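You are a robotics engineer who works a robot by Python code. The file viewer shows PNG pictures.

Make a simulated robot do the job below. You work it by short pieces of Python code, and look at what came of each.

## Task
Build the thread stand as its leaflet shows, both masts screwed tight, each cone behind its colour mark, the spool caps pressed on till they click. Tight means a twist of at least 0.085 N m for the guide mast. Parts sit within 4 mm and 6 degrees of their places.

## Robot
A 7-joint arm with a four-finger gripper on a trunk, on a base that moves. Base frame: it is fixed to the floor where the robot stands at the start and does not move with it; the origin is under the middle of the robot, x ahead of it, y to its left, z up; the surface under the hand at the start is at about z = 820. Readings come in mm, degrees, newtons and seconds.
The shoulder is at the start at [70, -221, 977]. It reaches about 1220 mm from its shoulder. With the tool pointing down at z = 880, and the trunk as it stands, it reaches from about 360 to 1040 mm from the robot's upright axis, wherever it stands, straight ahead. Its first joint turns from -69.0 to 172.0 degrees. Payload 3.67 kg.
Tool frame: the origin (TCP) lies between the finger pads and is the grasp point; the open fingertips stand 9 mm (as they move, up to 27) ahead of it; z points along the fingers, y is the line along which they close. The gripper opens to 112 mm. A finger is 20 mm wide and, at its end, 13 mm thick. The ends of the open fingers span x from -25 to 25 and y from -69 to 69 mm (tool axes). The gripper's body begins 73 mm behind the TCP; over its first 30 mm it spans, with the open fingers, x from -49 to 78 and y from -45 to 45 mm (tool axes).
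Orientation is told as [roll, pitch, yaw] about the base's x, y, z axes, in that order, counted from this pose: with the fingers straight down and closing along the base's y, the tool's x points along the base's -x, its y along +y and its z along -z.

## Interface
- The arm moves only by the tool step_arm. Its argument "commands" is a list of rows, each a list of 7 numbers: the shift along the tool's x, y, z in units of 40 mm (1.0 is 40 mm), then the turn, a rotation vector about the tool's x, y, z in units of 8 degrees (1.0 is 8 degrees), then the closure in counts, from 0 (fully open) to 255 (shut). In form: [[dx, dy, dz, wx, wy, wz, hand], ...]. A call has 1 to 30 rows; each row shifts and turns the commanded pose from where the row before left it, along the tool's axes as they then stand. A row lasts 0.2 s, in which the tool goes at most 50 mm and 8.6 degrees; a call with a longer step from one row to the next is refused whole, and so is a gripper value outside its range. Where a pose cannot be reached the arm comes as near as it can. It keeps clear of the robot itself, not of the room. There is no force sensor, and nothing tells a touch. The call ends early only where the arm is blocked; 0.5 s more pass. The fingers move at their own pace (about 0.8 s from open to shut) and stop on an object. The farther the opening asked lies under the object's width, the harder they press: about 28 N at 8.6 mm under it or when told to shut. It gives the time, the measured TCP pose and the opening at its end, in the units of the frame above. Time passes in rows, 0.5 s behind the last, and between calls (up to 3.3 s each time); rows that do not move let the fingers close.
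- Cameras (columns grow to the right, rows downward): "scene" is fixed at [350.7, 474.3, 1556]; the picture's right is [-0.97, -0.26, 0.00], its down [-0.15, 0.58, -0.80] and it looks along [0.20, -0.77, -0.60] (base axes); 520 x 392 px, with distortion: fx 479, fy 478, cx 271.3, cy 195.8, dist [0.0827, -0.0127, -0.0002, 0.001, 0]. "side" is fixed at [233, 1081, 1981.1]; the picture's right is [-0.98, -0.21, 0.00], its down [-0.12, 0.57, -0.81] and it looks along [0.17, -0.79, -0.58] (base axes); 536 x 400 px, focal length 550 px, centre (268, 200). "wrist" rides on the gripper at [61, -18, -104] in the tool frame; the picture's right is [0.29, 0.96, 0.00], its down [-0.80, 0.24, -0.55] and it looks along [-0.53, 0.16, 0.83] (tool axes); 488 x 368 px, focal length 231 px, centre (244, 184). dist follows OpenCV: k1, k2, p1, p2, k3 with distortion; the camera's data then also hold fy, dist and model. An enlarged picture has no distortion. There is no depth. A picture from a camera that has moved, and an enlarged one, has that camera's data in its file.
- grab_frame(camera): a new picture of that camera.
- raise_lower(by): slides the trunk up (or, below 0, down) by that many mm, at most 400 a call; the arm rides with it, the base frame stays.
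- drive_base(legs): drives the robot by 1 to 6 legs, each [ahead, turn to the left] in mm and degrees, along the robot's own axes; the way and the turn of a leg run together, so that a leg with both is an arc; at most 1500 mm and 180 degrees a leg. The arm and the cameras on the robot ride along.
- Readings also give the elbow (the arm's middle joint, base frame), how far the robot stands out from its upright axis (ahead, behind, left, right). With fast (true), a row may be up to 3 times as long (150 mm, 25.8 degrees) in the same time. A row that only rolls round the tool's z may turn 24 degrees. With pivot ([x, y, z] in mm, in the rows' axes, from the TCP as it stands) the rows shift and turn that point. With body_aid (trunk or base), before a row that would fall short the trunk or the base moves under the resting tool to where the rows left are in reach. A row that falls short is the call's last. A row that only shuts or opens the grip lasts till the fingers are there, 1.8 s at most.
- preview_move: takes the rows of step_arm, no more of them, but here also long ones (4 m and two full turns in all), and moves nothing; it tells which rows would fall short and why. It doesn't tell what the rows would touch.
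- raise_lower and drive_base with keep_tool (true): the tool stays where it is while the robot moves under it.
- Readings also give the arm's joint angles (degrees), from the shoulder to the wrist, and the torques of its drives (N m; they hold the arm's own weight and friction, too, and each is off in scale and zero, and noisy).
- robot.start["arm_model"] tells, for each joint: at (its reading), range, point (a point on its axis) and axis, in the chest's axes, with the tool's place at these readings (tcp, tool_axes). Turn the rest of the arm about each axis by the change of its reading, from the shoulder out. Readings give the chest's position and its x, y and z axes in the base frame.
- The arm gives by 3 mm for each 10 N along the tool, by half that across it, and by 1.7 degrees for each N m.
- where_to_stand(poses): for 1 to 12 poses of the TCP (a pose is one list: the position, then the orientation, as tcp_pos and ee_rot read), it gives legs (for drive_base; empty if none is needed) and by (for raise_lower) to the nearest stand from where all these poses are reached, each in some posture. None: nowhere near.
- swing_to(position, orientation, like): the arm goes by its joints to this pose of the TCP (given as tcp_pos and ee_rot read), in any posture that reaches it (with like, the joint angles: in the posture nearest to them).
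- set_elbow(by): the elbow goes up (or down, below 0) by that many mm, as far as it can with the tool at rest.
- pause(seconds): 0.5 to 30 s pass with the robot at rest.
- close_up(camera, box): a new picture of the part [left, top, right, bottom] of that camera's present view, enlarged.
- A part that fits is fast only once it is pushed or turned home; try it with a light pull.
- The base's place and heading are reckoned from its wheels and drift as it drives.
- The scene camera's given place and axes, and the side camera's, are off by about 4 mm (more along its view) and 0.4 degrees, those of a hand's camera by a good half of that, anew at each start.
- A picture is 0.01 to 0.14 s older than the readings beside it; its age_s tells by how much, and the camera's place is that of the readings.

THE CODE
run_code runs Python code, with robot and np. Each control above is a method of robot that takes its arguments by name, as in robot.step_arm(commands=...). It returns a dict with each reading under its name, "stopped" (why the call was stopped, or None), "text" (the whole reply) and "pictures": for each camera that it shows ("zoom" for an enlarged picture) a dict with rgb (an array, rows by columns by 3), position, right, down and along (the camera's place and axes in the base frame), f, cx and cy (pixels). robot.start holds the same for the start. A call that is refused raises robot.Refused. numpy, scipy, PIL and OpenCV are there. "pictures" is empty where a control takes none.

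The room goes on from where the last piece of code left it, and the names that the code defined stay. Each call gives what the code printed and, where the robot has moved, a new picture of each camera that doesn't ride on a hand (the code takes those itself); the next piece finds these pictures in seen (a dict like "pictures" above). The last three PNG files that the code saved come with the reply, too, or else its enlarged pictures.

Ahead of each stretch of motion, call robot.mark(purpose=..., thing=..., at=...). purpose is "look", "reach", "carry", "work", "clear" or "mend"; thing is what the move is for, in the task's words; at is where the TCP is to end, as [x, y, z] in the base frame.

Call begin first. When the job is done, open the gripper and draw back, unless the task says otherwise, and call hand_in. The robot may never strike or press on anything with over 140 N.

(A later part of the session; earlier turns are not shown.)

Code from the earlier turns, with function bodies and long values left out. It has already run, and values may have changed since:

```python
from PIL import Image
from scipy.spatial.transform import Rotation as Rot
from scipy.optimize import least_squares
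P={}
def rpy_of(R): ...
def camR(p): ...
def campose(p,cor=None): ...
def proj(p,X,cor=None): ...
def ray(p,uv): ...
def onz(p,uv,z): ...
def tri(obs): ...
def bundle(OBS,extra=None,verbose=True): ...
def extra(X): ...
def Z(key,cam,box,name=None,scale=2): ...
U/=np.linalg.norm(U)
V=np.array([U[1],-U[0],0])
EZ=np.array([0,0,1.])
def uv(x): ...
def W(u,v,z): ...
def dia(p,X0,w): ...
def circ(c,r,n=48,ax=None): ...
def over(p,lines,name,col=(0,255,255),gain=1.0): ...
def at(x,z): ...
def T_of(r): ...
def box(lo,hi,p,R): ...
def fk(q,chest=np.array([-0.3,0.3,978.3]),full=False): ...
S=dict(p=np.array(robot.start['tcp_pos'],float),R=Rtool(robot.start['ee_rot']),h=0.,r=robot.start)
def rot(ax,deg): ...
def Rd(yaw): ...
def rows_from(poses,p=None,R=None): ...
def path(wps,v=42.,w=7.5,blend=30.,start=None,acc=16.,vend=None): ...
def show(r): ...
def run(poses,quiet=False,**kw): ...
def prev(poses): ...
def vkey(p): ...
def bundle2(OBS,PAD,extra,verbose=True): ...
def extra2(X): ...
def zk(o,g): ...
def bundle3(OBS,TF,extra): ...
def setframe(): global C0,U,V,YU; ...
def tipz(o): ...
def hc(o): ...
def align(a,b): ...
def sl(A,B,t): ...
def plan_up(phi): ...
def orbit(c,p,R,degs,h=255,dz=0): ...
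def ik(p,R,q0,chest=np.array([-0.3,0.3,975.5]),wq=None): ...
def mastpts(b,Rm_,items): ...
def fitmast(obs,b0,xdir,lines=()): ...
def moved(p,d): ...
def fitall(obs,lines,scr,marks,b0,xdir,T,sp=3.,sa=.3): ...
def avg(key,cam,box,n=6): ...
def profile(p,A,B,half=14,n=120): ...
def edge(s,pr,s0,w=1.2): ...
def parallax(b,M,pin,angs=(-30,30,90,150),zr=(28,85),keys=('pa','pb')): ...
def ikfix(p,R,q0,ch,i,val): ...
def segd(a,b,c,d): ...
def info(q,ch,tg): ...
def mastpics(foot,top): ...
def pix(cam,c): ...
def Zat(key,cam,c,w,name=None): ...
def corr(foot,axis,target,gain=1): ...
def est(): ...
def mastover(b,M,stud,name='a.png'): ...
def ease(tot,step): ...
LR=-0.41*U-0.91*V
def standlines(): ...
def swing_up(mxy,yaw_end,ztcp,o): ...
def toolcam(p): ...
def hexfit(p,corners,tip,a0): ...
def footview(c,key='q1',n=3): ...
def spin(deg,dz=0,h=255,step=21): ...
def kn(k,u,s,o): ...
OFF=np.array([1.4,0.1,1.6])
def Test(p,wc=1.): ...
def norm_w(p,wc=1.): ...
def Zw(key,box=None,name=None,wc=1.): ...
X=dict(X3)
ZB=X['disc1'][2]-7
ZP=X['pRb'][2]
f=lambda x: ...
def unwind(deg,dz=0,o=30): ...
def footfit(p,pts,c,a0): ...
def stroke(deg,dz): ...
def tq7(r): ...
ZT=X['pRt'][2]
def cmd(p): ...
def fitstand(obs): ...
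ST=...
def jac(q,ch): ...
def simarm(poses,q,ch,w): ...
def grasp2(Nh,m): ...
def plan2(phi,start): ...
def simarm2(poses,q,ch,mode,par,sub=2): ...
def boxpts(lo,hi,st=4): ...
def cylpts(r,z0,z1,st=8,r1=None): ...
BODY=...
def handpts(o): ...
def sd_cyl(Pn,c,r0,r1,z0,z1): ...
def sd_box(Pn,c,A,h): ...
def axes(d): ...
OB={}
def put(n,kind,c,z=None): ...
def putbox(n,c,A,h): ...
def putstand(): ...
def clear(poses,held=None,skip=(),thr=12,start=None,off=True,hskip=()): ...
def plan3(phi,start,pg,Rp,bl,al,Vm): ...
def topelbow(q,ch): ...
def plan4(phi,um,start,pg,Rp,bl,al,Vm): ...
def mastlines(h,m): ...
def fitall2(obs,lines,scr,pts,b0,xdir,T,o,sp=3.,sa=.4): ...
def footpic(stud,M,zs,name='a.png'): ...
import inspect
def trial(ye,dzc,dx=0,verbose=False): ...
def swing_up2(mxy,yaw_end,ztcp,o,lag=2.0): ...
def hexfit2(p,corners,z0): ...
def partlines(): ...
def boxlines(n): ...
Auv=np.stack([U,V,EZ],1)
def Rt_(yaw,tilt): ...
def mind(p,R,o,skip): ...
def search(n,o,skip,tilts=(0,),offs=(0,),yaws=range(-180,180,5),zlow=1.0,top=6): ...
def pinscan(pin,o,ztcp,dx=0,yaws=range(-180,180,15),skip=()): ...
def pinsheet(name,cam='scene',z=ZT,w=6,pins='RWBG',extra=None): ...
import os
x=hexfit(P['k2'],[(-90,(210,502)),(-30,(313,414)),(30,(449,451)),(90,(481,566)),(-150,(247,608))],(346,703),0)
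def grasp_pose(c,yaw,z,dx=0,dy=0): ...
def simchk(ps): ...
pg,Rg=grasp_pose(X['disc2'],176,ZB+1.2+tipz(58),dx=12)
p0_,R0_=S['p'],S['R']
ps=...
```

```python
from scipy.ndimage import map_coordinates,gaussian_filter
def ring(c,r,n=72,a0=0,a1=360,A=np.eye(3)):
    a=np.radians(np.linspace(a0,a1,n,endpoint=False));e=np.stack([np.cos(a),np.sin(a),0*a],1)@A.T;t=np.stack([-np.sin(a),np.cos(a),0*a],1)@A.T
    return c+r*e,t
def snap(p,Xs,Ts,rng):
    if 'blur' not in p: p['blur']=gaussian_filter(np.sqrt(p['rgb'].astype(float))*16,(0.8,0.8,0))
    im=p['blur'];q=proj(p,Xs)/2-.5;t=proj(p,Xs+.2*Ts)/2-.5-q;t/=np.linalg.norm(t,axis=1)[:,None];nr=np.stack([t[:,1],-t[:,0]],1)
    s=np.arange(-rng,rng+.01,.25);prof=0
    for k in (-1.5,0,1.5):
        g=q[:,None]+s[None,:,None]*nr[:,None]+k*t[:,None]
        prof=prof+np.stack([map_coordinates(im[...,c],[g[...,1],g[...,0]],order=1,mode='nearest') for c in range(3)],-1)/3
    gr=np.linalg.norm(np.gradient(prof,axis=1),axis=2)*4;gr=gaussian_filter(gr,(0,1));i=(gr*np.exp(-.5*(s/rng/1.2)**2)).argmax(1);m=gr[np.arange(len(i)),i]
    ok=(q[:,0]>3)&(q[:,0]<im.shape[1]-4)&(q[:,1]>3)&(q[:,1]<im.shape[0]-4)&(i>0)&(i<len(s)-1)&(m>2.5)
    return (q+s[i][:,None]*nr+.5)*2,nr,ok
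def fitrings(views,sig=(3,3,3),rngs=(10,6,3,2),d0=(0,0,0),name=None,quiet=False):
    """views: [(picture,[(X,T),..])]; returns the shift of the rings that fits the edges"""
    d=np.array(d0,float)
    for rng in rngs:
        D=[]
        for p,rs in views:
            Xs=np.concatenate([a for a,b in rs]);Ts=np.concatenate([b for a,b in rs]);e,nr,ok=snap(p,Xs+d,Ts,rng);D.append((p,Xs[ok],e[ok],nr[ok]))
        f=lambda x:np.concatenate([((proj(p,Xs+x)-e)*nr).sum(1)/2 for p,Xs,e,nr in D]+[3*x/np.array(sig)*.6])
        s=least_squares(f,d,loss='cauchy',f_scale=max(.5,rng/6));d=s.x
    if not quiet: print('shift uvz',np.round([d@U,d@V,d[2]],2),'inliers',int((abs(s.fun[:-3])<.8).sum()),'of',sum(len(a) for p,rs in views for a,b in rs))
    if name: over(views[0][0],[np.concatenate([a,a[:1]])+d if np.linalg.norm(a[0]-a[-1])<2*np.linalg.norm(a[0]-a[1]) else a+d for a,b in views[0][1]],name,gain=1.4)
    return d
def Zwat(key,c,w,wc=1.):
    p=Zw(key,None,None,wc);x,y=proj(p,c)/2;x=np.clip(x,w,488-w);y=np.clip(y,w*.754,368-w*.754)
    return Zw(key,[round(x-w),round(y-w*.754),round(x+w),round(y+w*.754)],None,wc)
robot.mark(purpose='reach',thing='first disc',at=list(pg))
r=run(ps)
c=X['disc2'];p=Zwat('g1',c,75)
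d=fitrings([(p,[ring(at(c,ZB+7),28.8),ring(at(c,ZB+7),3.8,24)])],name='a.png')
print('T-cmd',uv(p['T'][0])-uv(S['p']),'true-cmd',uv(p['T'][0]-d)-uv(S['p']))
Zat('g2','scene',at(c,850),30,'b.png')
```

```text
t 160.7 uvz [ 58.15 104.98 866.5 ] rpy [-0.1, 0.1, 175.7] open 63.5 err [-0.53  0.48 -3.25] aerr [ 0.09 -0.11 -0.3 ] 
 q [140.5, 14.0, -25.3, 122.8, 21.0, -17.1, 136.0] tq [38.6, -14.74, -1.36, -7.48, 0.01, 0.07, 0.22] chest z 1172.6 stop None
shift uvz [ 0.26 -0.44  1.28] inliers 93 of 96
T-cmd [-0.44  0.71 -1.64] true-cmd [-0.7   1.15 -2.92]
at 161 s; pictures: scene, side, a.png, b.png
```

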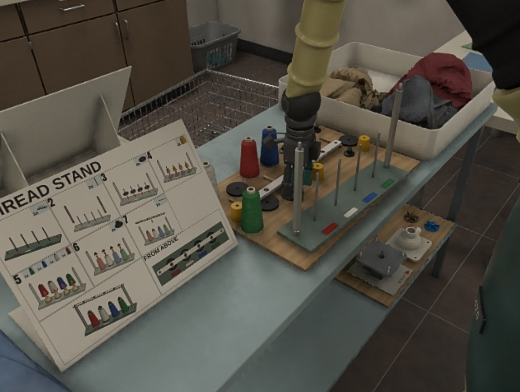

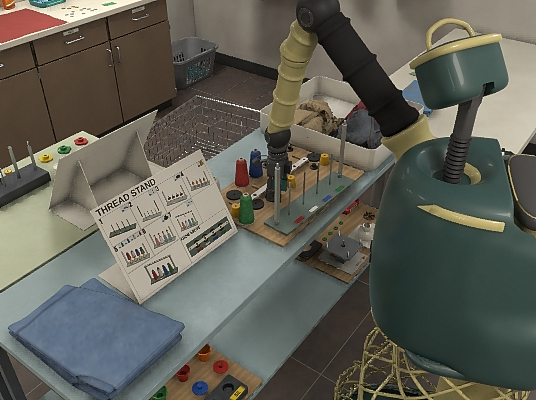

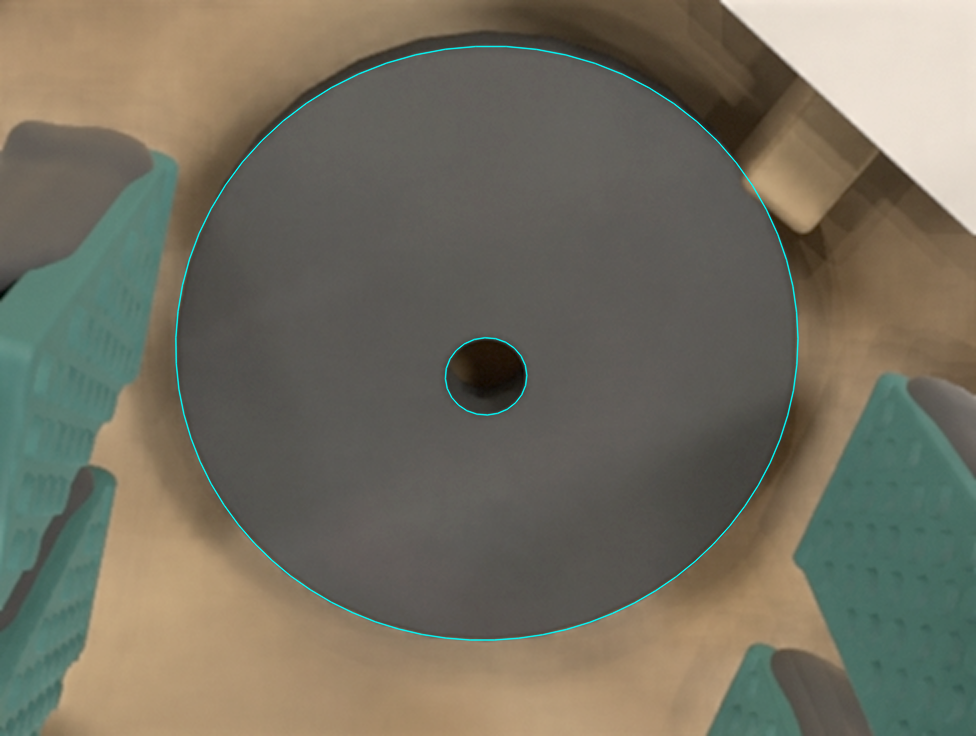

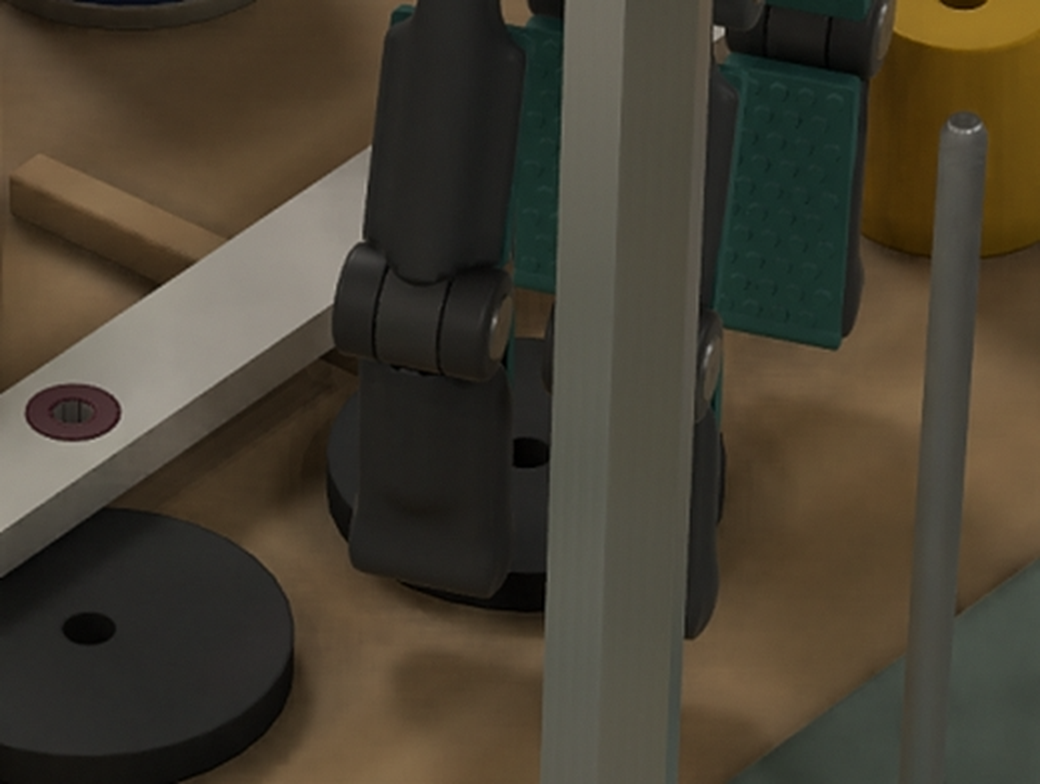

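```python
def setoff(p,d):
    global OFF
    OFF=p['T'][0]-d-S['p'];print('OFF uvz',np.round([OFF@U,OFF@V,OFF[2]],2))
setoff(p,d)
pg,Rg=grasp_pose(X['disc2'],176,ZB+1.2+tipz(58),dx=12)
ps=path([(pg,Rg,hc(64),8)])+[(pg,Rg,255)]
clear(ps,thr=8,skip=['disc2'])
robot.mark(purpose='reach',thing='first disc',at=list(pg))
r=run(ps)
def inhand(key,c_t,rings,w,name='a.png',sig=(3,3,1.5)):
    """c_t: guess in the tool frame; rings: [(dz up, r, n)]"""
    p=Zw(key,None,None);q=toolcam(p);x,y=proj(q,c_t)/2;x=np.clip(x,w,488-w);y=np.clip(y,w*.754,368-w*.754)
    p=Zw(key,[round(x-w),round(y-w*.754),round(x+w),round(y+w*.754)],None);q=toolcam(p)
    d=fitrings([(q,[ring(c_t-np.array([0,0,a[0]]),*a[1:]) for a in rings])],sig=sig,name=name,quiet=True);print('in hand',np.round(c_t+d,2));return c_t+d
hd=inhand('g3',np.array([12,0,19.]),[(0,28.8,72),(0,3.8,24)],80)
```

```text
OFF uvz [-0.7   1.15 -2.92]
near: [((-0.4, 2), ('hand', 'board')), ((6.8, 2), ('hand', 'rest55')), ((7.6, 1), ('hand', 'disc1'))]
t 162.5 uvz [ 59.66 105.18 856.8 ] rpy [0.0, 0.0, 175.7] open 55.9 err [-0.38  0.59 -3.47] aerr [ 0.   0.  -0.3] 
 q [139.4, 14.2, -24.7, 122.6, 21.4, -16.2, 136.0] tq [39.09, -14.99, -0.89, -6.83, 0.05, -0.2, 0.34] chest z 1172.6 stop None
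in hand [11.44 -0.16 18.52]
at 163 s; pictures: scene, side, a.png
```

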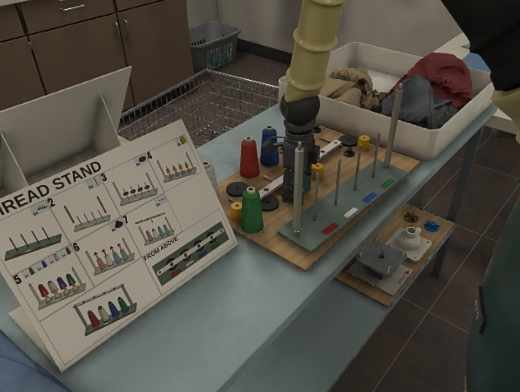

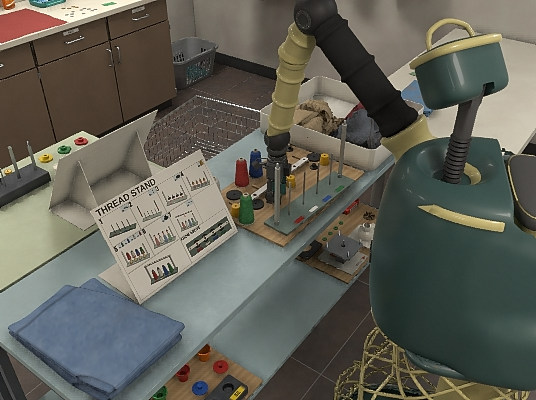

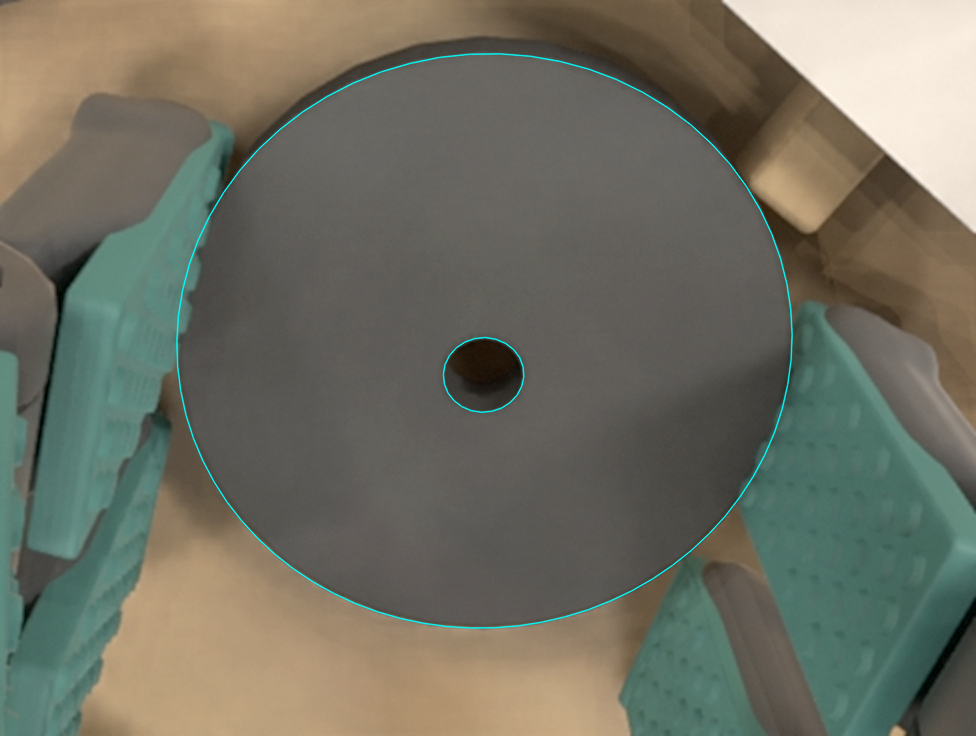

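```python
def cylpts(c,r0,r1,h,n=24):
    return np.concatenate([ring(c-np.array([0,0,h*t]),r0+(r1-r0)*t,n)[0] for t in np.linspace(0,1,max(2,int(h/8)))])
def pose_for(pt_tool,target,yaw):
    R=Rd(yaw) if np.isscalar(yaw) else yaw;return cmd(target-R@pt_tool),R
OB.pop('disc2');hb=hd+[0,0,7]
pp,Rp=pose_for(hb,at(ST['W'],ZT+5),176)
p0_=S['p']
ps=path([(p0_+25*EZ-4*V,Rp,255,25),(at(p0_-25*V,pp[2]+14),Rp,255),(pp+12*EZ,Rp,255,None,14),(pp,Rp,255,12)],blend=45)
clear(ps,held=(cylpts(hb,29,29,7),56),thr=14);simchk(ps)
robot.mark(purpose='carry',thing='first disc onto the white pin',at=list(pp))
r=run(ps)
def pinrings(pins): return [ring(at(ST[c],ZP),3,16) for c in pins]
p=Zw('g4',None,None)
over(p,[circ(at(ST[c],ZP),3) for c in 'RWBG']+[at(ST[c],ZT) for c in 'RWBG']+partlines(),'a.png',gain=1.2)
hd=inhand('g3',hd,[(0,28.8,72),(0,3.8,24)],80,name='b.png')
p=Zat('g5','scene',at(ST['W'],ZT+8),26);ct=at(ST['W'],ZT+12)
d=fitrings([(p,[ring(ct,28.8),ring(ct,3.8,24)])],name='c.png',sig=(1,1,1))
```

```text
near: [((0.8, 0), ('part', 'rest55')), ((3.5, 0), ('part', 'board')), ((4.0, 0), ('hand', 'board')), ((9.6, 0), ('hand', 'rest55')), ((9.7, 0), ('hand', 'disc1')), ((9.7, 0), ('part', 'bar')), ((10.7, 0), ('hand', 'bar'))]
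n 10 qmin [141.   3. -34. 123.  18. -31. 134.] qmax [162.  14. -25. 138.  21. -17. 137.] end (array([161.,   4., -34., 138.,  18., -25., 134.]), 'elbow', array([ 136., -229., 1652.]), 'LOS', [191, 187]) lowest elbow 1539
t 165.0 uvz [  44.98  -12.98 1010.5 ] rpy [-0.1, 0.0, 175.6] open 55.9 err [ 0.37 -0.53 -0.13] aerr [ 0.1  -0.01 -0.4 ] 
 q [160.7, 3.6, -33.8, 138.1, 18.7, -25.1, 134.1] tq [26.36, -12.01, -1.38, -9.79, 0.01, 0.08, 0.2] chest z 1172.9 stop None
in hand [11.36 -0.16 18.73]
shift uvz [0.35 0.73 1.  ] inliers 34 of 96
at 165 s; pictures: scene, side, a.png, b.png, c.png
```

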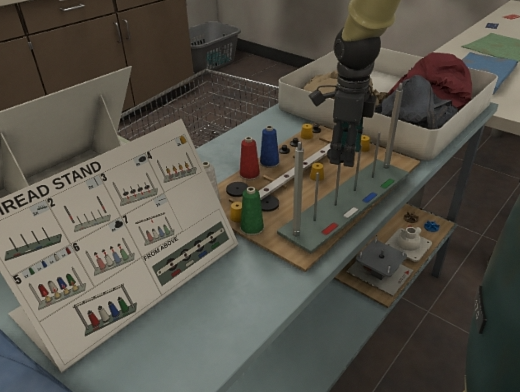

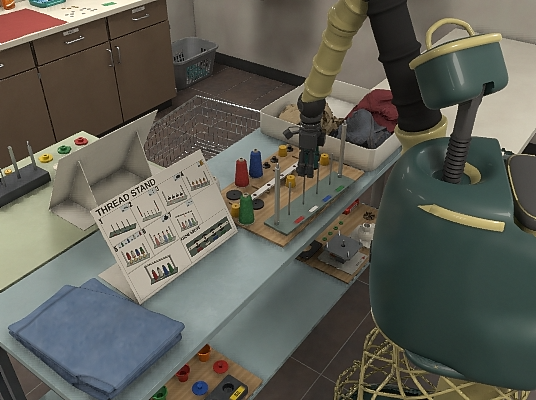

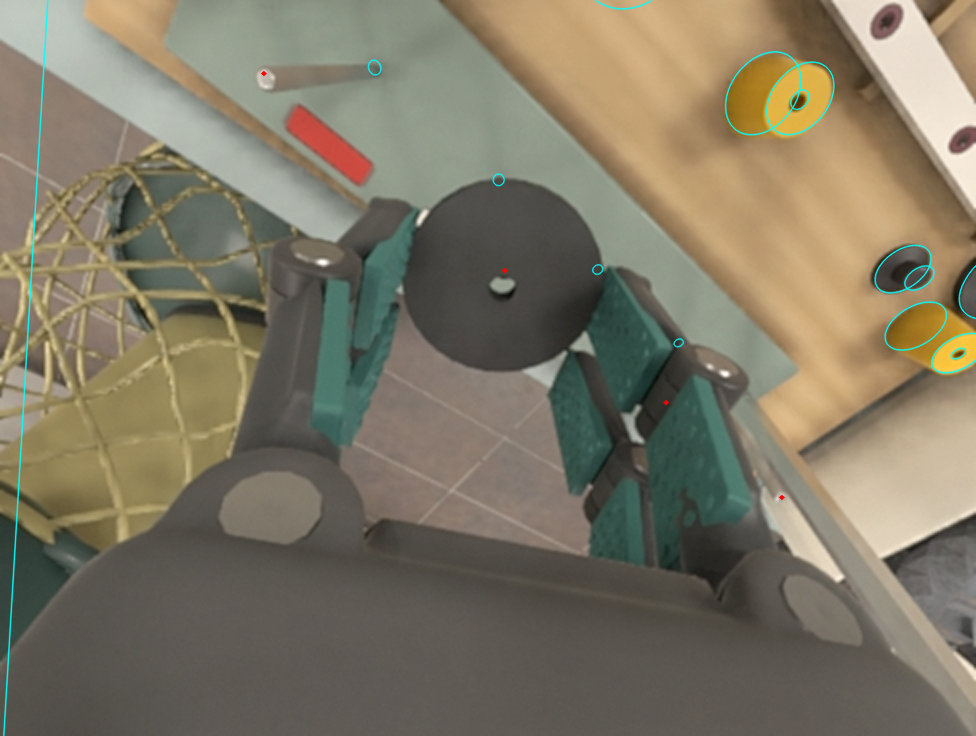

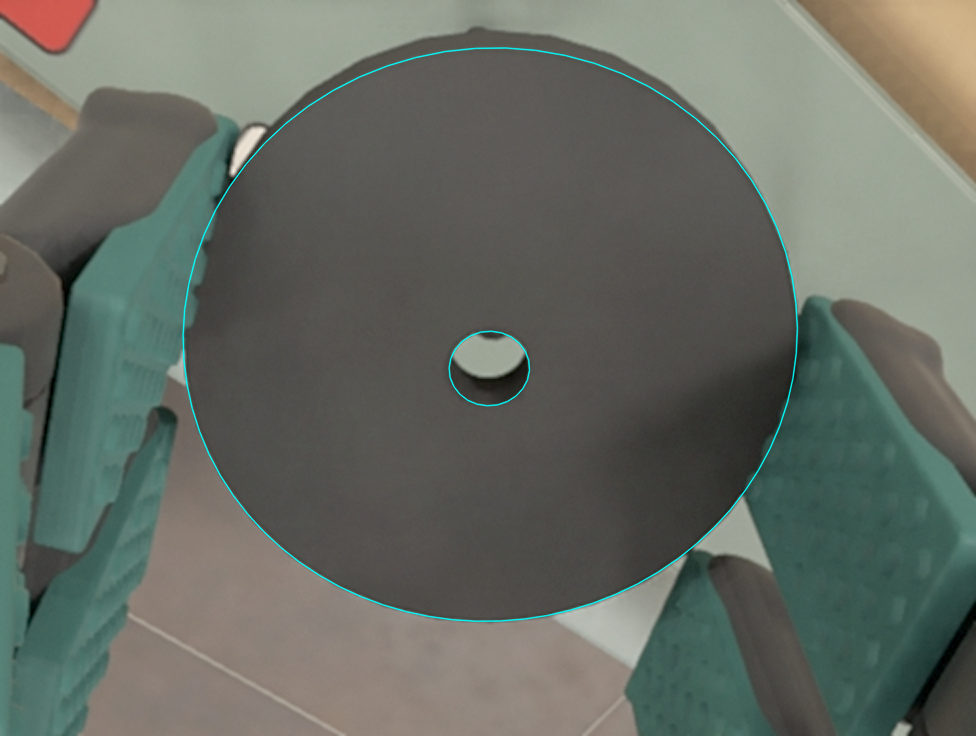

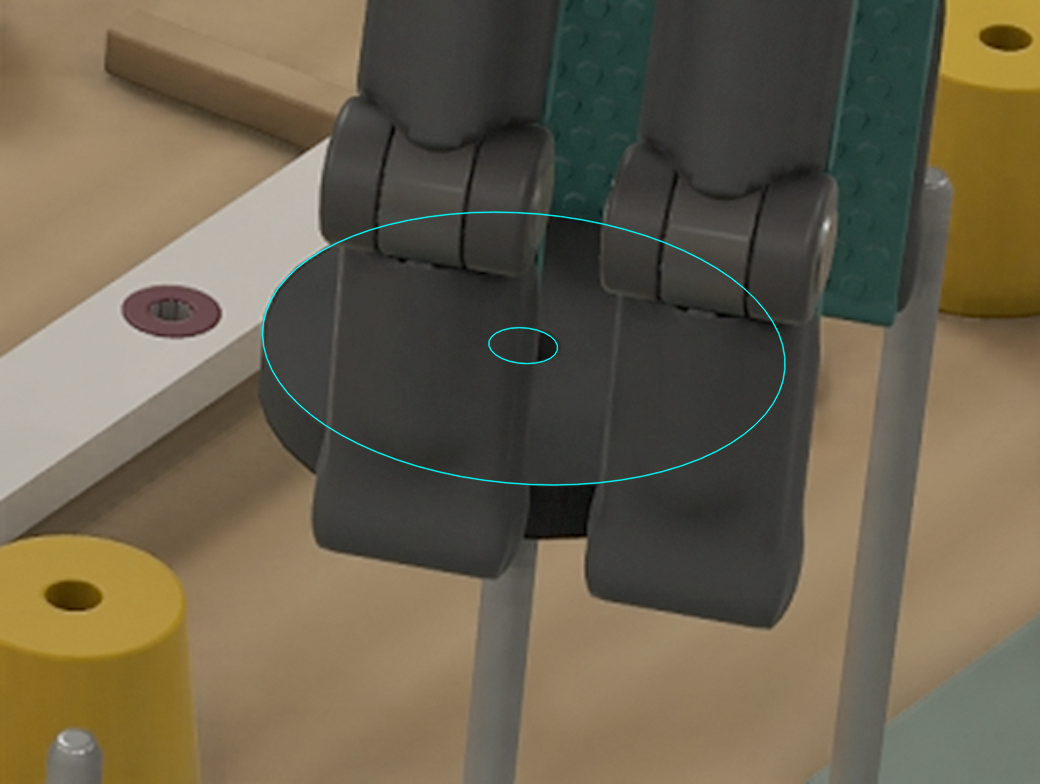

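```python
def sil(cam,c,r0,r1,z0,z1,n=14):
    e=c-cam;e[2]=0;e/=np.linalg.norm(e);s=np.cross(EZ,e);out=[]
    for sg in (1,-1):
        t=np.linspace(0,1,n)[:,None];a=at(c,z0)+sg*r0*s;b=at(c,z1)+sg*r1*s;out.append((a+(b-a)*t,np.tile((b-a)/np.linalg.norm(b-a),(n,1))))
    return out
def campos(p):
    q=CC(p) if 'CC' in globals() else p;return np.array(q['position'],float)
def pinedges(cam,c,z0=None):
    c=ST[c].copy();e=at(c,0)-at(cam,0);a=np.degrees(np.arctan2(e[1],e[0]))
    return sil(cam,c,3,3,z0 or ZT-45,ZT-4)+[ring(at(c,ZT-.1),1.95,10,a-60,a+60)]
def yeledges(c,z): return [ring(at(c,z+35),14.3,36),ring(at(c,z+35),3.9,16)]
def fitpose(T,wv,sv,sp=2.,sa=.2,rngs=(12,7,4,2.5),name=None):
    x=np.zeros(6)
    def tf(x): return T[0]+x[:3],Rot.from_rotvec(np.radians(x[3:])).as_matrix()@T[1]
    def Xw(x,Xs,kind):
        p_,R_=tf(x)
        return (p_+Xs@R_.T) if kind else (T[0]+((Xs-p_)@R_)@T[1].T)
    for rng in rngs:
        D=[]
        for kind,vs in enumerate((wv,sv)):
            for p,rs in vs:
                Xs=np.concatenate([a for a,b in rs]);Ts=np.concatenate([b for a,b in rs]);Ts=Ts@T[1].T if kind else Ts
                e,nr,ok=snap(p,Xw(x,Xs,kind),Ts,rng);D.append((p,kind,Xs[ok],e[ok],nr[ok]))
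        f=lambda x:np.concatenate([((proj(p,Xw(x,Xs,k))-e)*nr).sum(1)/2 for p,k,Xs,e,nr in D if len(Xs)]+[3*x/np.array([sp]*3+[sa]*3)*.6])
        s=least_squares(f,x,loss='cauchy',f_scale=max(.7,rng/5));x=s.x
    inl=[(int((abs(((proj(p,Xw(x,Xs,k))-e)*nr).sum(1)/2)<1).sum()),len(Xs)) for p,k,Xs,e,nr in D if len(Xs)]
    print('pose shift uvz',np.round([x[:3]@U,x[:3]@V,x[2]],2),'rot',np.round(x[3:],2),inl)
    if name:
        tiles=[]
        for kind,vs in enumerate((wv,sv)):
            for p,rs in vs:
                over(p,[Xw(x,a,kind) for a,b in rs],'/tmp/t.png',gain=1.4);tiles.append(np.array(Image.open('/tmp/t.png').resize((520,392),Image.LANCZOS)))
        while len(tiles)%2: tiles.append(tiles[0]*0)
        Image.fromarray(np.concatenate([np.concatenate(tiles[i:i+2],1) for i in range(0,len(tiles),2)],0)).save(name)
    return tf(x)
pa=Zwat('la',at(ST['R'],ZT-20),42);pb=Zwat('lb',at(X['yC'],ZB+35),42);cam=np.array(pa['position'])
print(cam,pa['T'][0]+pa['T'][1]@np.array([61,-18,-104]))
cam=pa['T'][0]+pa['T'][1]@np.array([61,-18,-104])
T=fitpose(pa['T'],[(pa,pinedges(cam,'R',ZP+5)),(pb,yeledges(X['yC'],ZB))],[(P['g5'],[ring(hd,28.8),ring(hd,3.8,24),ring(hd+[0,0,7],28.9)])],name='a.png')
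hb=hd+[0,0,7];print('hole - pin',uv(T[0]+T[1]@hb)-uv(at(ST['W'],ZT)),'true-cmd',uv(T[0])-uv(S['p']))
```

```text
[ 490.23 -433.43 1113.21] [ 490.23 -433.43 1113.21]
pose shift uvz [0.7  1.06 0.39] rot [-0.02 -0.11  0.01] [(32, 36), (28, 48), (50, 68)]
hole - pin [1.28 0.19 6.69] true-cmd [ 0.61  1.35 -1.03]
at 165 s; pictures: t.png, a.png
```

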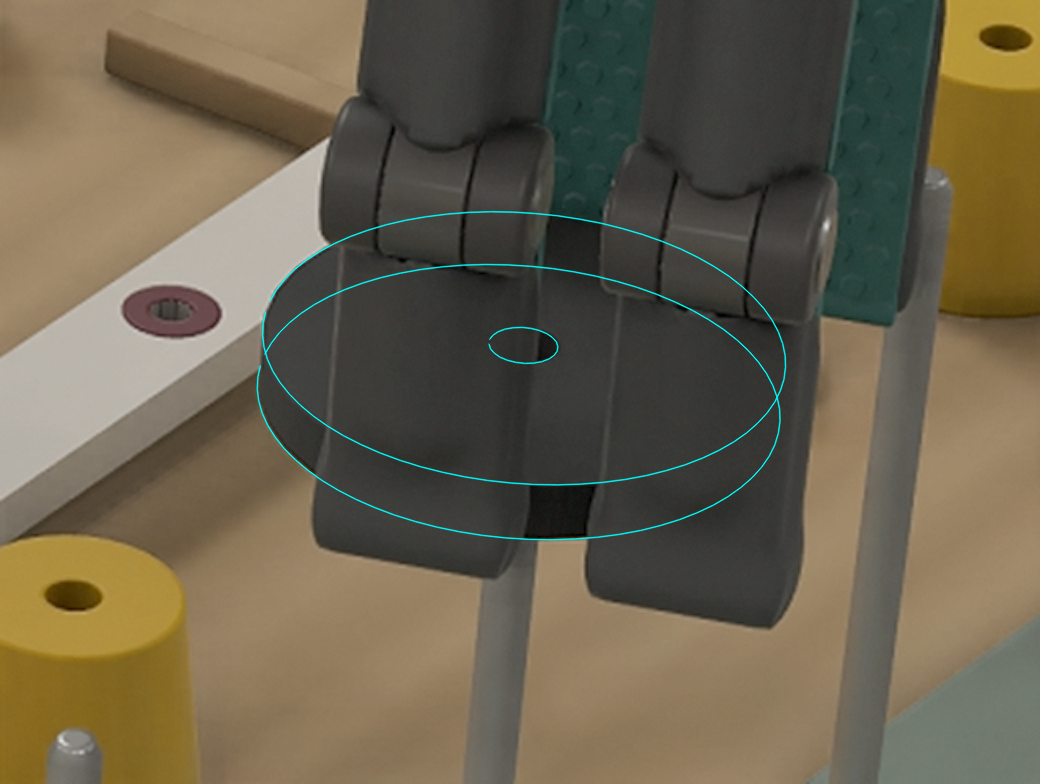

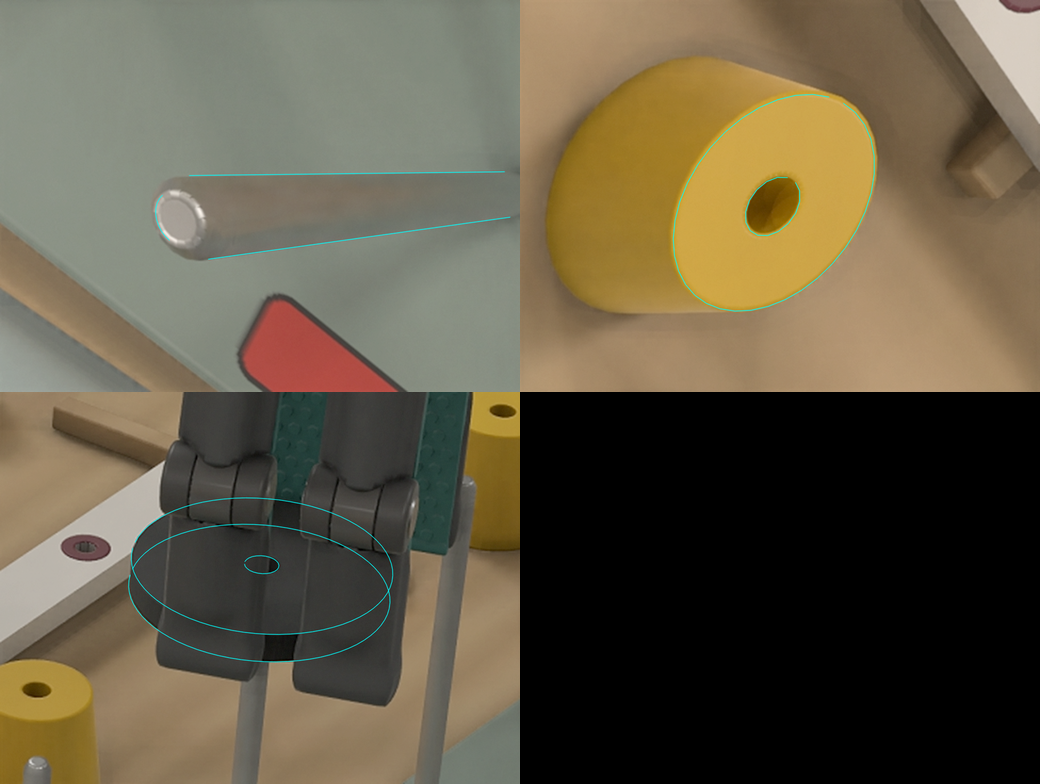

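```python
_over=over
def over(p,lines,name,col=(0,255,255),gain=1.0): _over(p,lines,name.replace('/tmp/t.png','/tmp/t.bmp'),col,gain)
src=inspect.getsource(fitpose).replace('/tmp/t.png','/tmp/t.bmp');exec(src)
def thread_down(T,hb,pin,zend,o,vfast=30):
    global OFF
    OFF=T[0]-S['p'];e=at(ST[pin],0)-at(T[0]+T[1]@hb,0);gap=(T[0]+T[1]@hb)[2]-ZT
    p1=S['p']+e;R=S['R'];pe=at(p1,zend-OFF[2])
    ps=path([(p1-(gap-2.5)*EZ,R,255,3,0),(p1-(gap+5)*EZ,R,255,5,0),(pe,R,255,vfast,0)])
    return ps+[(pe,R,hc(o))]
ps=thread_down(T,hb,'W',909.5,65)
clear(ps[:-1],held=(cylpts(hb,29,29,7),56),thr=14,hskip=['pinW']);print(len(ps))
robot.mark(purpose='carry',thing='first disc onto the white pin',at=list(ps[-1][0]))
r=run(ps)
put('dW','disc',ST['W'],ZP);X.pop('disc2')
p=Zat('g5','scene',at(ST['W'],ZP+50),45);over(p,[circ(at(ST['W'],ZP+7),29)],'a.png',gain=1.4)
```

```text
near: [((5.3, 7), ('hand', 'pinW'))]
9
t 167.1 uvz [ 45.34 -10.95 909.3 ] rpy [-0.2, -0.1, 175.6] open 65.1 err [ 2.01  1.68 -1.23] aerr [ 0.21  0.09 -0.4 ] 
 q [150.8, 13.1, -29.5, 138.2, 20.6, -11.1, 132.3] tq [30.93, -15.24, -0.62, -5.94, -0.12, -0.06, 0.24] chest z 1173.2 stop None
at 167 s; pictures: scene, side, a.png
```

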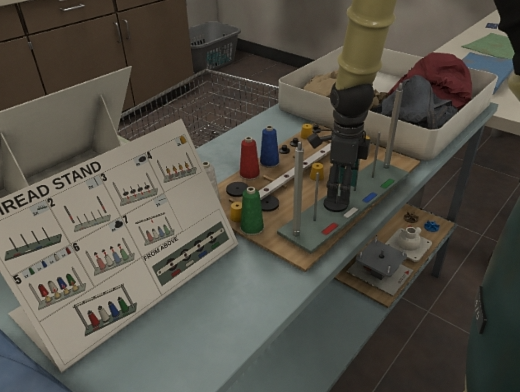

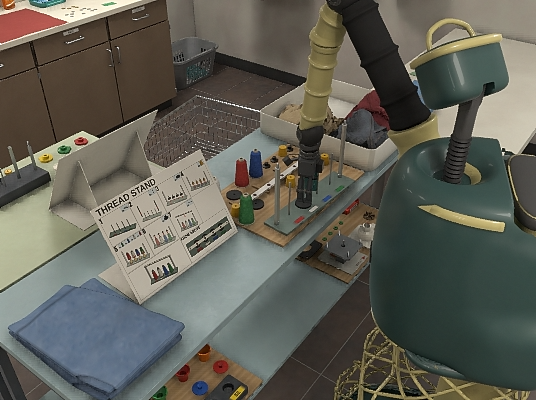

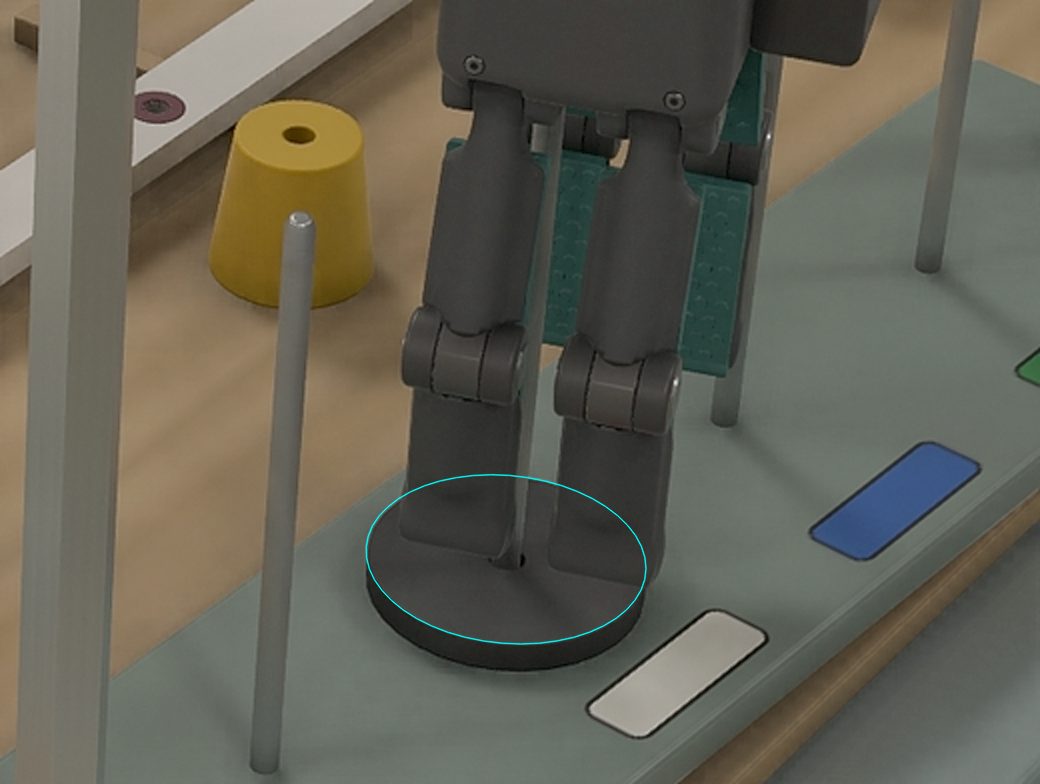

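```python
search('disc1',63,[],offs=(16,18,19,20),yaws=range(156,172,1),top=8)
OFF=-0.5*U+1.2*V-2.5*EZ
pg,Rg=grasp_pose(X['disc1'],163.5,ZB+1.2+tipz(56),dx=19)
p0_,R0_=S['p'],S['R']
ps=path([(p0_+R0_[:,0]*62+12*EZ,R0_,hc(65),30),(pg+62*EZ-12*V,Rg,hc(63)),(pg+20*EZ,Rg,hc(63),22,0)],blend=35)
clear(ps,thr=14);simchk(ps)
```

```text
disc1 [((4.3, 'bar'), 164, 0, 20), ((3.7, 'rest183'), 163, 0, 20), ((3.6, 'bar'), 165, 0, 20), ((3.3, 'bar'), 164, 0, 19), ((2.9, 'rest183'), 162, 0, 20), ((2.8, 'bar'), 166, 0, 20), ((2.7, 'rest183'), 163, 0, 19), ((2.6, 'bar'), 165, 0, 19)]
near: [((4.2, 0), ('hand', 'pinW')), ((7.2, 8), ('hand', 'bar')), ((9.5, 3), ('hand', 'pinR'))]
n 9 qmin [138.   3. -29. 121.  21. -24. 132.] qmax [151.  13. -22. 138.  31. -12. 148.] end (array([138.,   5., -22., 121.,  31., -21., 147.]), 'elbow', array([ 202.,  -72., 1538.]), 'LOS', [179, 180]) lowest elbow 1538
at 167 s; pictures: none, as the robot has not moved
```

```python
robot.mark(purpose='reach',thing='second disc',at=list(pg))
r=run(ps)
c=X['disc1'];p=Zwat('g1',c,80)
d=fitrings([(p,[ring(at(c,ZB+7),28.8),ring(at(c,ZB+7),3.8,24)])],name='a.png');setoff(p,d)
q=moved(p,np.concatenate([-d,[0,0,0]]))
over(q,sum([boxlines(n) for n in ['bar','rest183']],[])+[circ(at(c,ZB+7),29)],'a.png',gain=1.3)
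p2=Zw('g2',None);q=moved(p2,np.concatenate([-d,[0,0,0]]));over(q,sum([boxlines(n)[:1] for n in ['rest183']],[])+[circ(at(c,ZB+7),29)],'b.png',gain=1.3)
```

```text
t 169.2 uvz [132.88 121.82 878.4 ] rpy [-0.3, -0.2, 163.6] open 63.2 err [-1.03  2.03 -1.7 ] aerr [0.34 0.11 0.1 ] 
 q [138.7, 5.2, -21.6, 120.9, 30.2, -21.5, 148.3] tq [42.56, -9.66, -2.23, -8.14, -0.01, 0.08, 0.2] chest z 1171.4 stop None
shift uvz [-1.09 -0.58 -0.36] inliers 73 of 96
OFF uvz [ 0.45  2.26 -1.27]
at 169 s; pictures: scene, side, a.png, b.png
```

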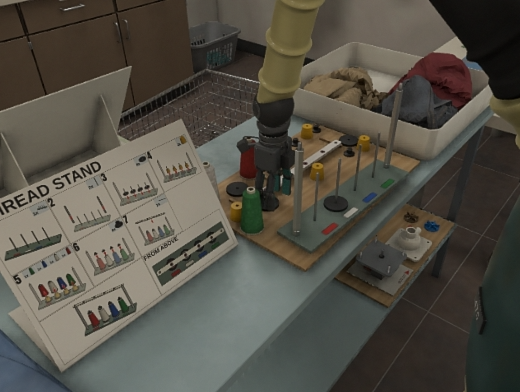

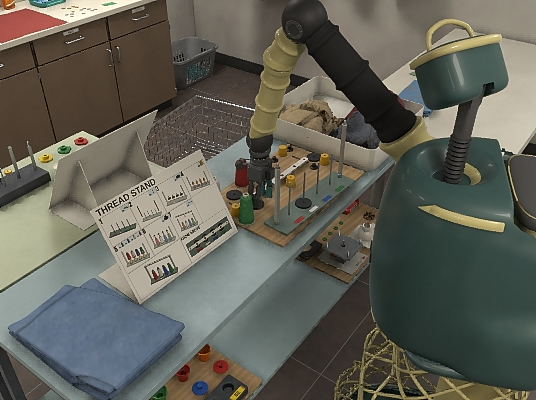

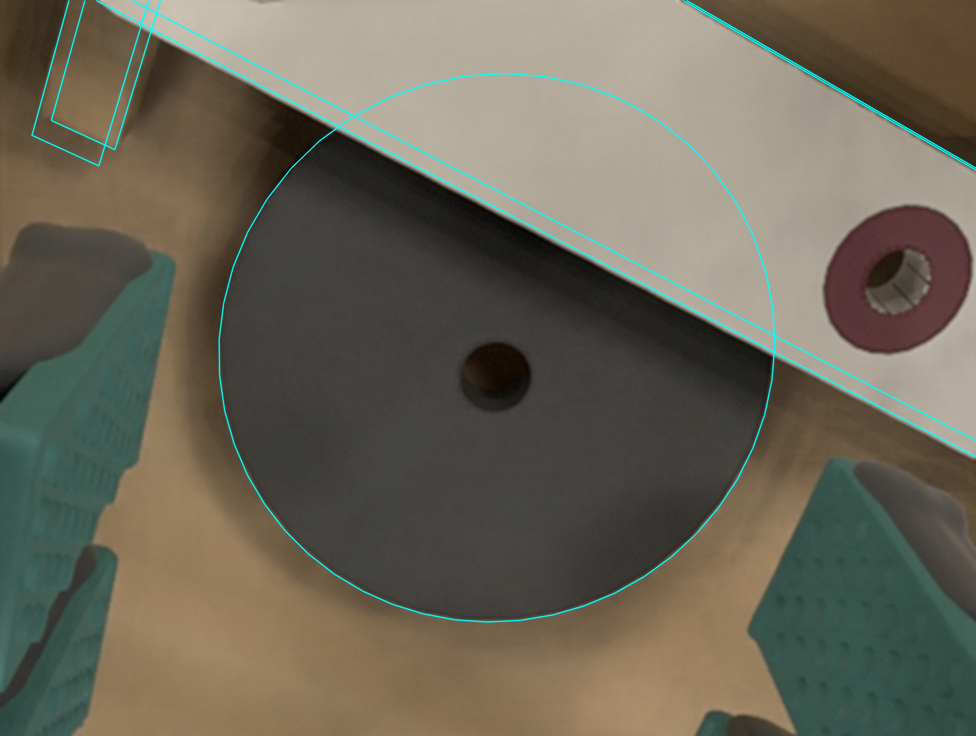

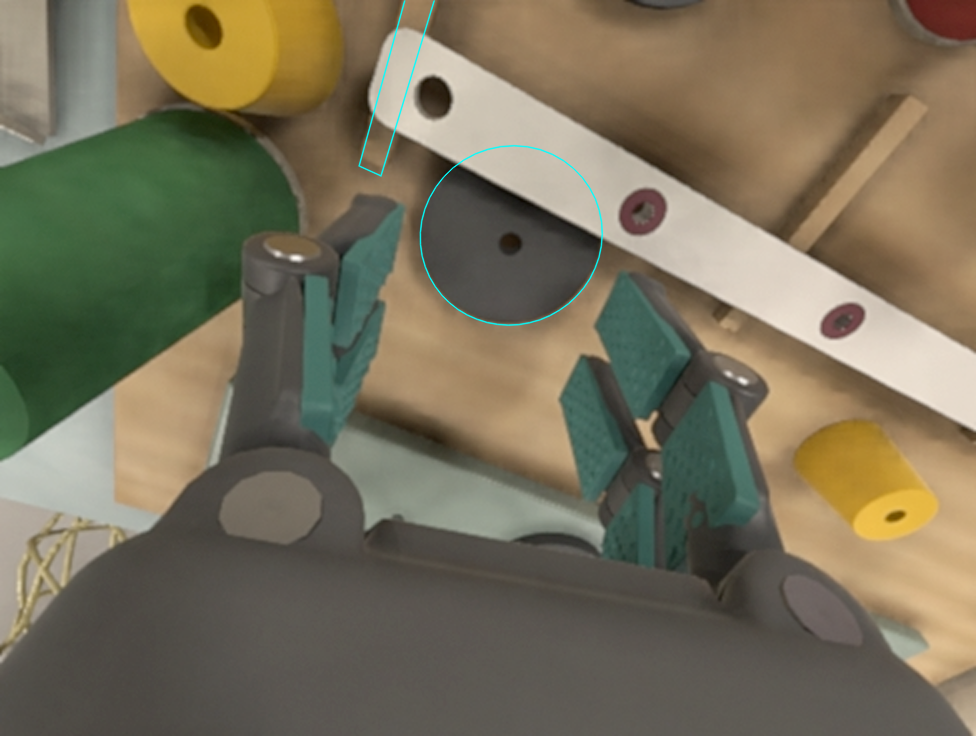

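```python
pg,Rg=grasp_pose(X['disc1'],163.5,ZB+1.2+tipz(56),dx=19)
ps=path([(pg+14*EZ,Rg,hc(63),8,4),(pg,Rg,hc(63),8)])+[(pg,Rg,255)]
clear(ps[:-1],thr=8,skip=['disc1'])
robot.mark(purpose='reach',thing='second disc',at=list(pg))
r=run(ps)
hd=inhand('g3',np.array([19,0,19.]),[(0,28.8,72),(0,3.8,24)],80)
```

```text
near: [((2.2, 2), ('hand', 'board')), ((3.1, 2), ('hand', 'rest183')), ((3.6, 0), ('hand', 'bar'))]
t 171.0 uvz [132.33 120.09 858.4 ] rpy [0.0, 0.0, 163.6] open 58.1 err [-0.63  1.37 -0.47] aerr [0.  0.  0.1] 
 q [136.7, 6.3, -20.8, 120.7, 30.9, -19.1, 147.4] tq [43.21, -10.29, -2.65, -7.65, -0.11, 0.02, 0.28] chest z 1171.4 stop None
in hand [19.26 -0.13 18.09]
at 171 s; pictures: scene, side, a.png
```

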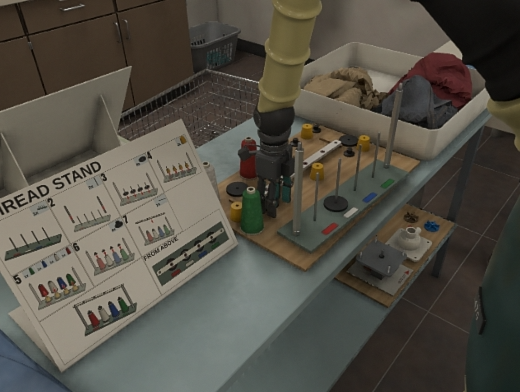

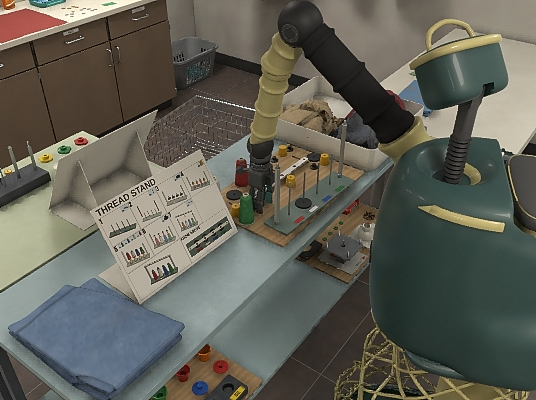

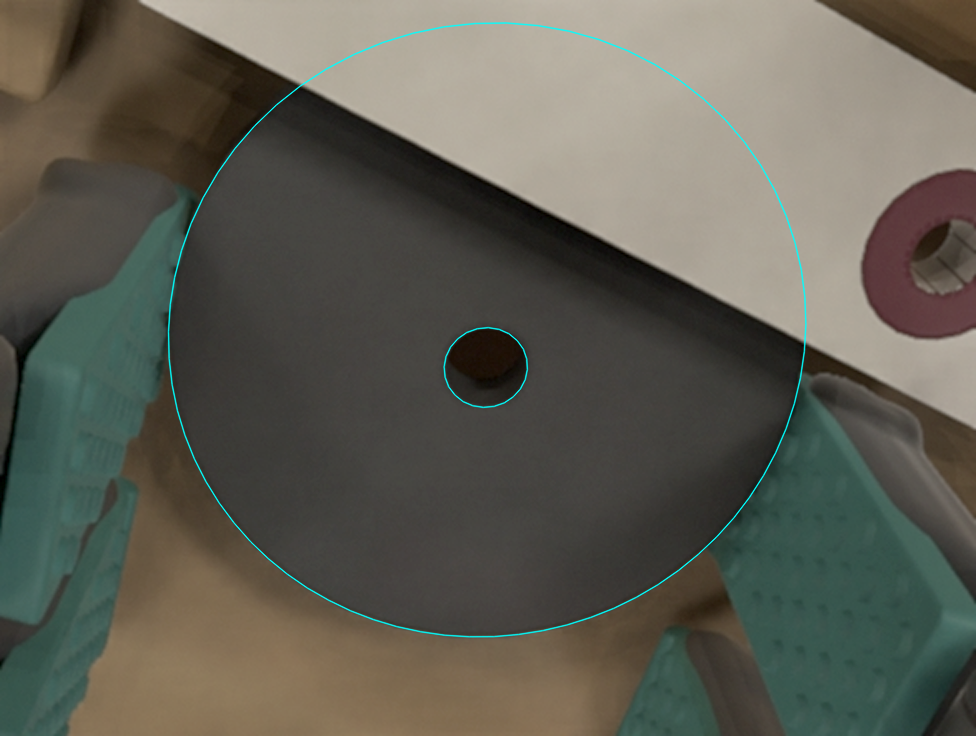

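```python
p0_,R0_=S['p'],S['R']
ps=path([(p0_-16*V+0.5*EZ,R0_,255,9,3),(p0_-21*V+4*EZ,R0_,255,9)])
robot.mark(purpose='carry',thing='second disc out from under the bar',at=list(ps[-1][0]))
r=run(ps)
hd=inhand('g3',hd,[(0,28.8,72),(0,3.8,24)],80)
```

```text
t 172.0 uvz [134.74  98.   862.6 ] rpy [0.0, 0.0, 163.6] open 58.1 err [ 1.78  0.27 -0.27] aerr [0.  0.  0.1] 
 q [138.2, 6.4, -20.2, 123.8, 31.4, -17.1, 146.8] tq [41.07, -9.73, -2.29, -7.51, -0.15, 0.01, 0.28] chest z 1171.4 stop None
in hand [19.3  -0.12 18.03]
at 172 s; pictures: scene, side, a.png
```

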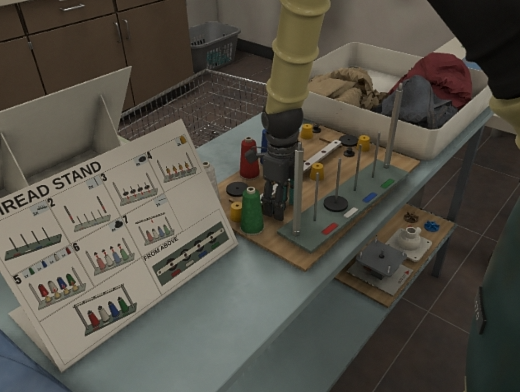

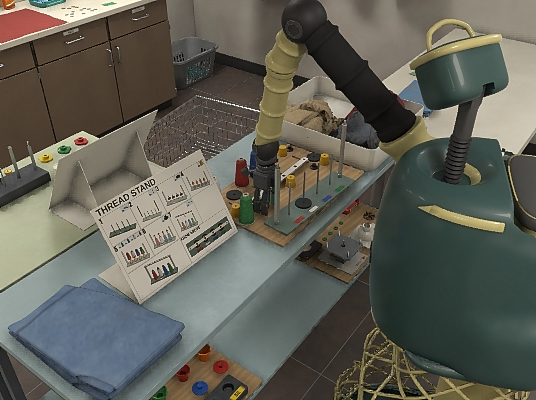

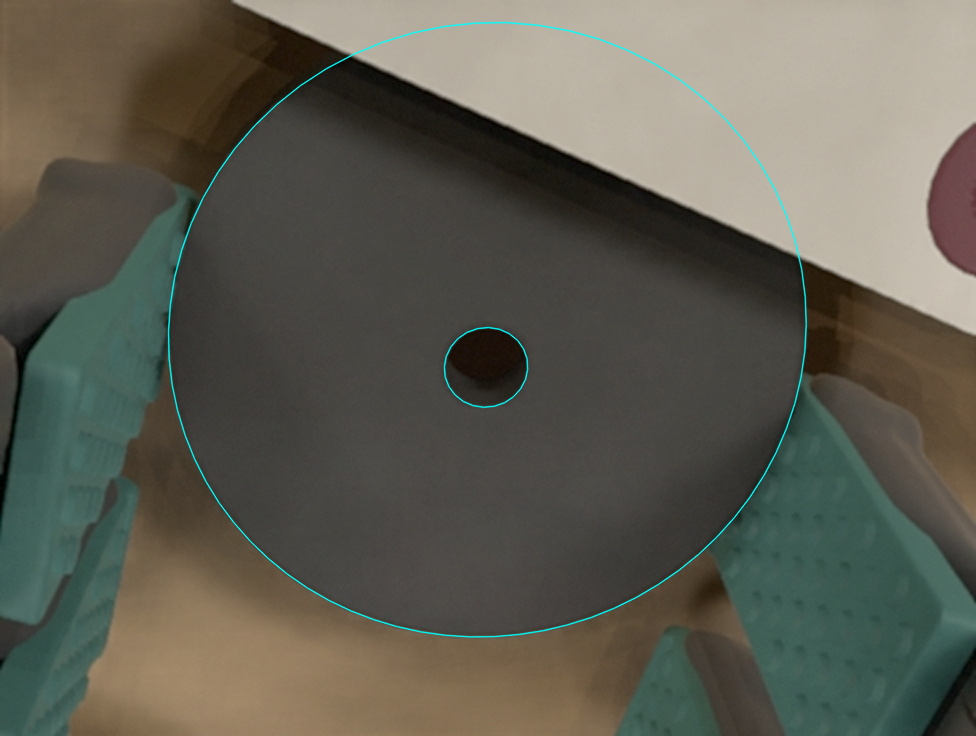

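```python
OB.pop('disc1');X.pop('disc1');hb=hd+[0,0,7]
OFF=0.6*U+1.3*V-0.8*EZ
pinscan('R',65,909,19.3,yaws=range(168,200,3))
pp,Rp=pose_for(hb,at(ST['R'],ZT+5),183)
p0_=S['p']
ps=path([(at(p0_-14*V-12*U,pp[2]+14),Rd(180),255),(pp+12*EZ,Rp,255,None,14),(pp,Rp,255,12)],blend=45)
clear(ps,held=(cylpts(hb,29,29,7),58),thr=20);simchk(ps);prev(ps)
```

```text
R 19.3 168:4 171:6 174:9 177:11 180:12 183:11 186:9 189:7 192:5 195:3 198:0
near: [((7.0, 7), ('hand', 'mastR')), ((8.6, 0), ('part', 'board')), ((8.9, 0), ('hand', 'board')), ((9.8, 0), ('part', 'bar')), ((16.1, 0), ('hand', 'green')), ((17.4, 7), ('part', 'pinR')), ((18.2, 6), ('hand', 'pinR')), ((20.0, 0), ('hand', 'plate'))]
n 10 qmin [139.  -1. -26. 124.  20. -31. 135.] qmax [161.   6. -21. 139.  31. -18. 146.] end (array([161.,  -0., -25., 139.,  20., -25., 135.]), 'elbow', array([ 176., -239., 1651.]), 'LOS', [187, 185]) lowest elbow 1540
every row is in reach
at 172 s; pictures: scene, side
```

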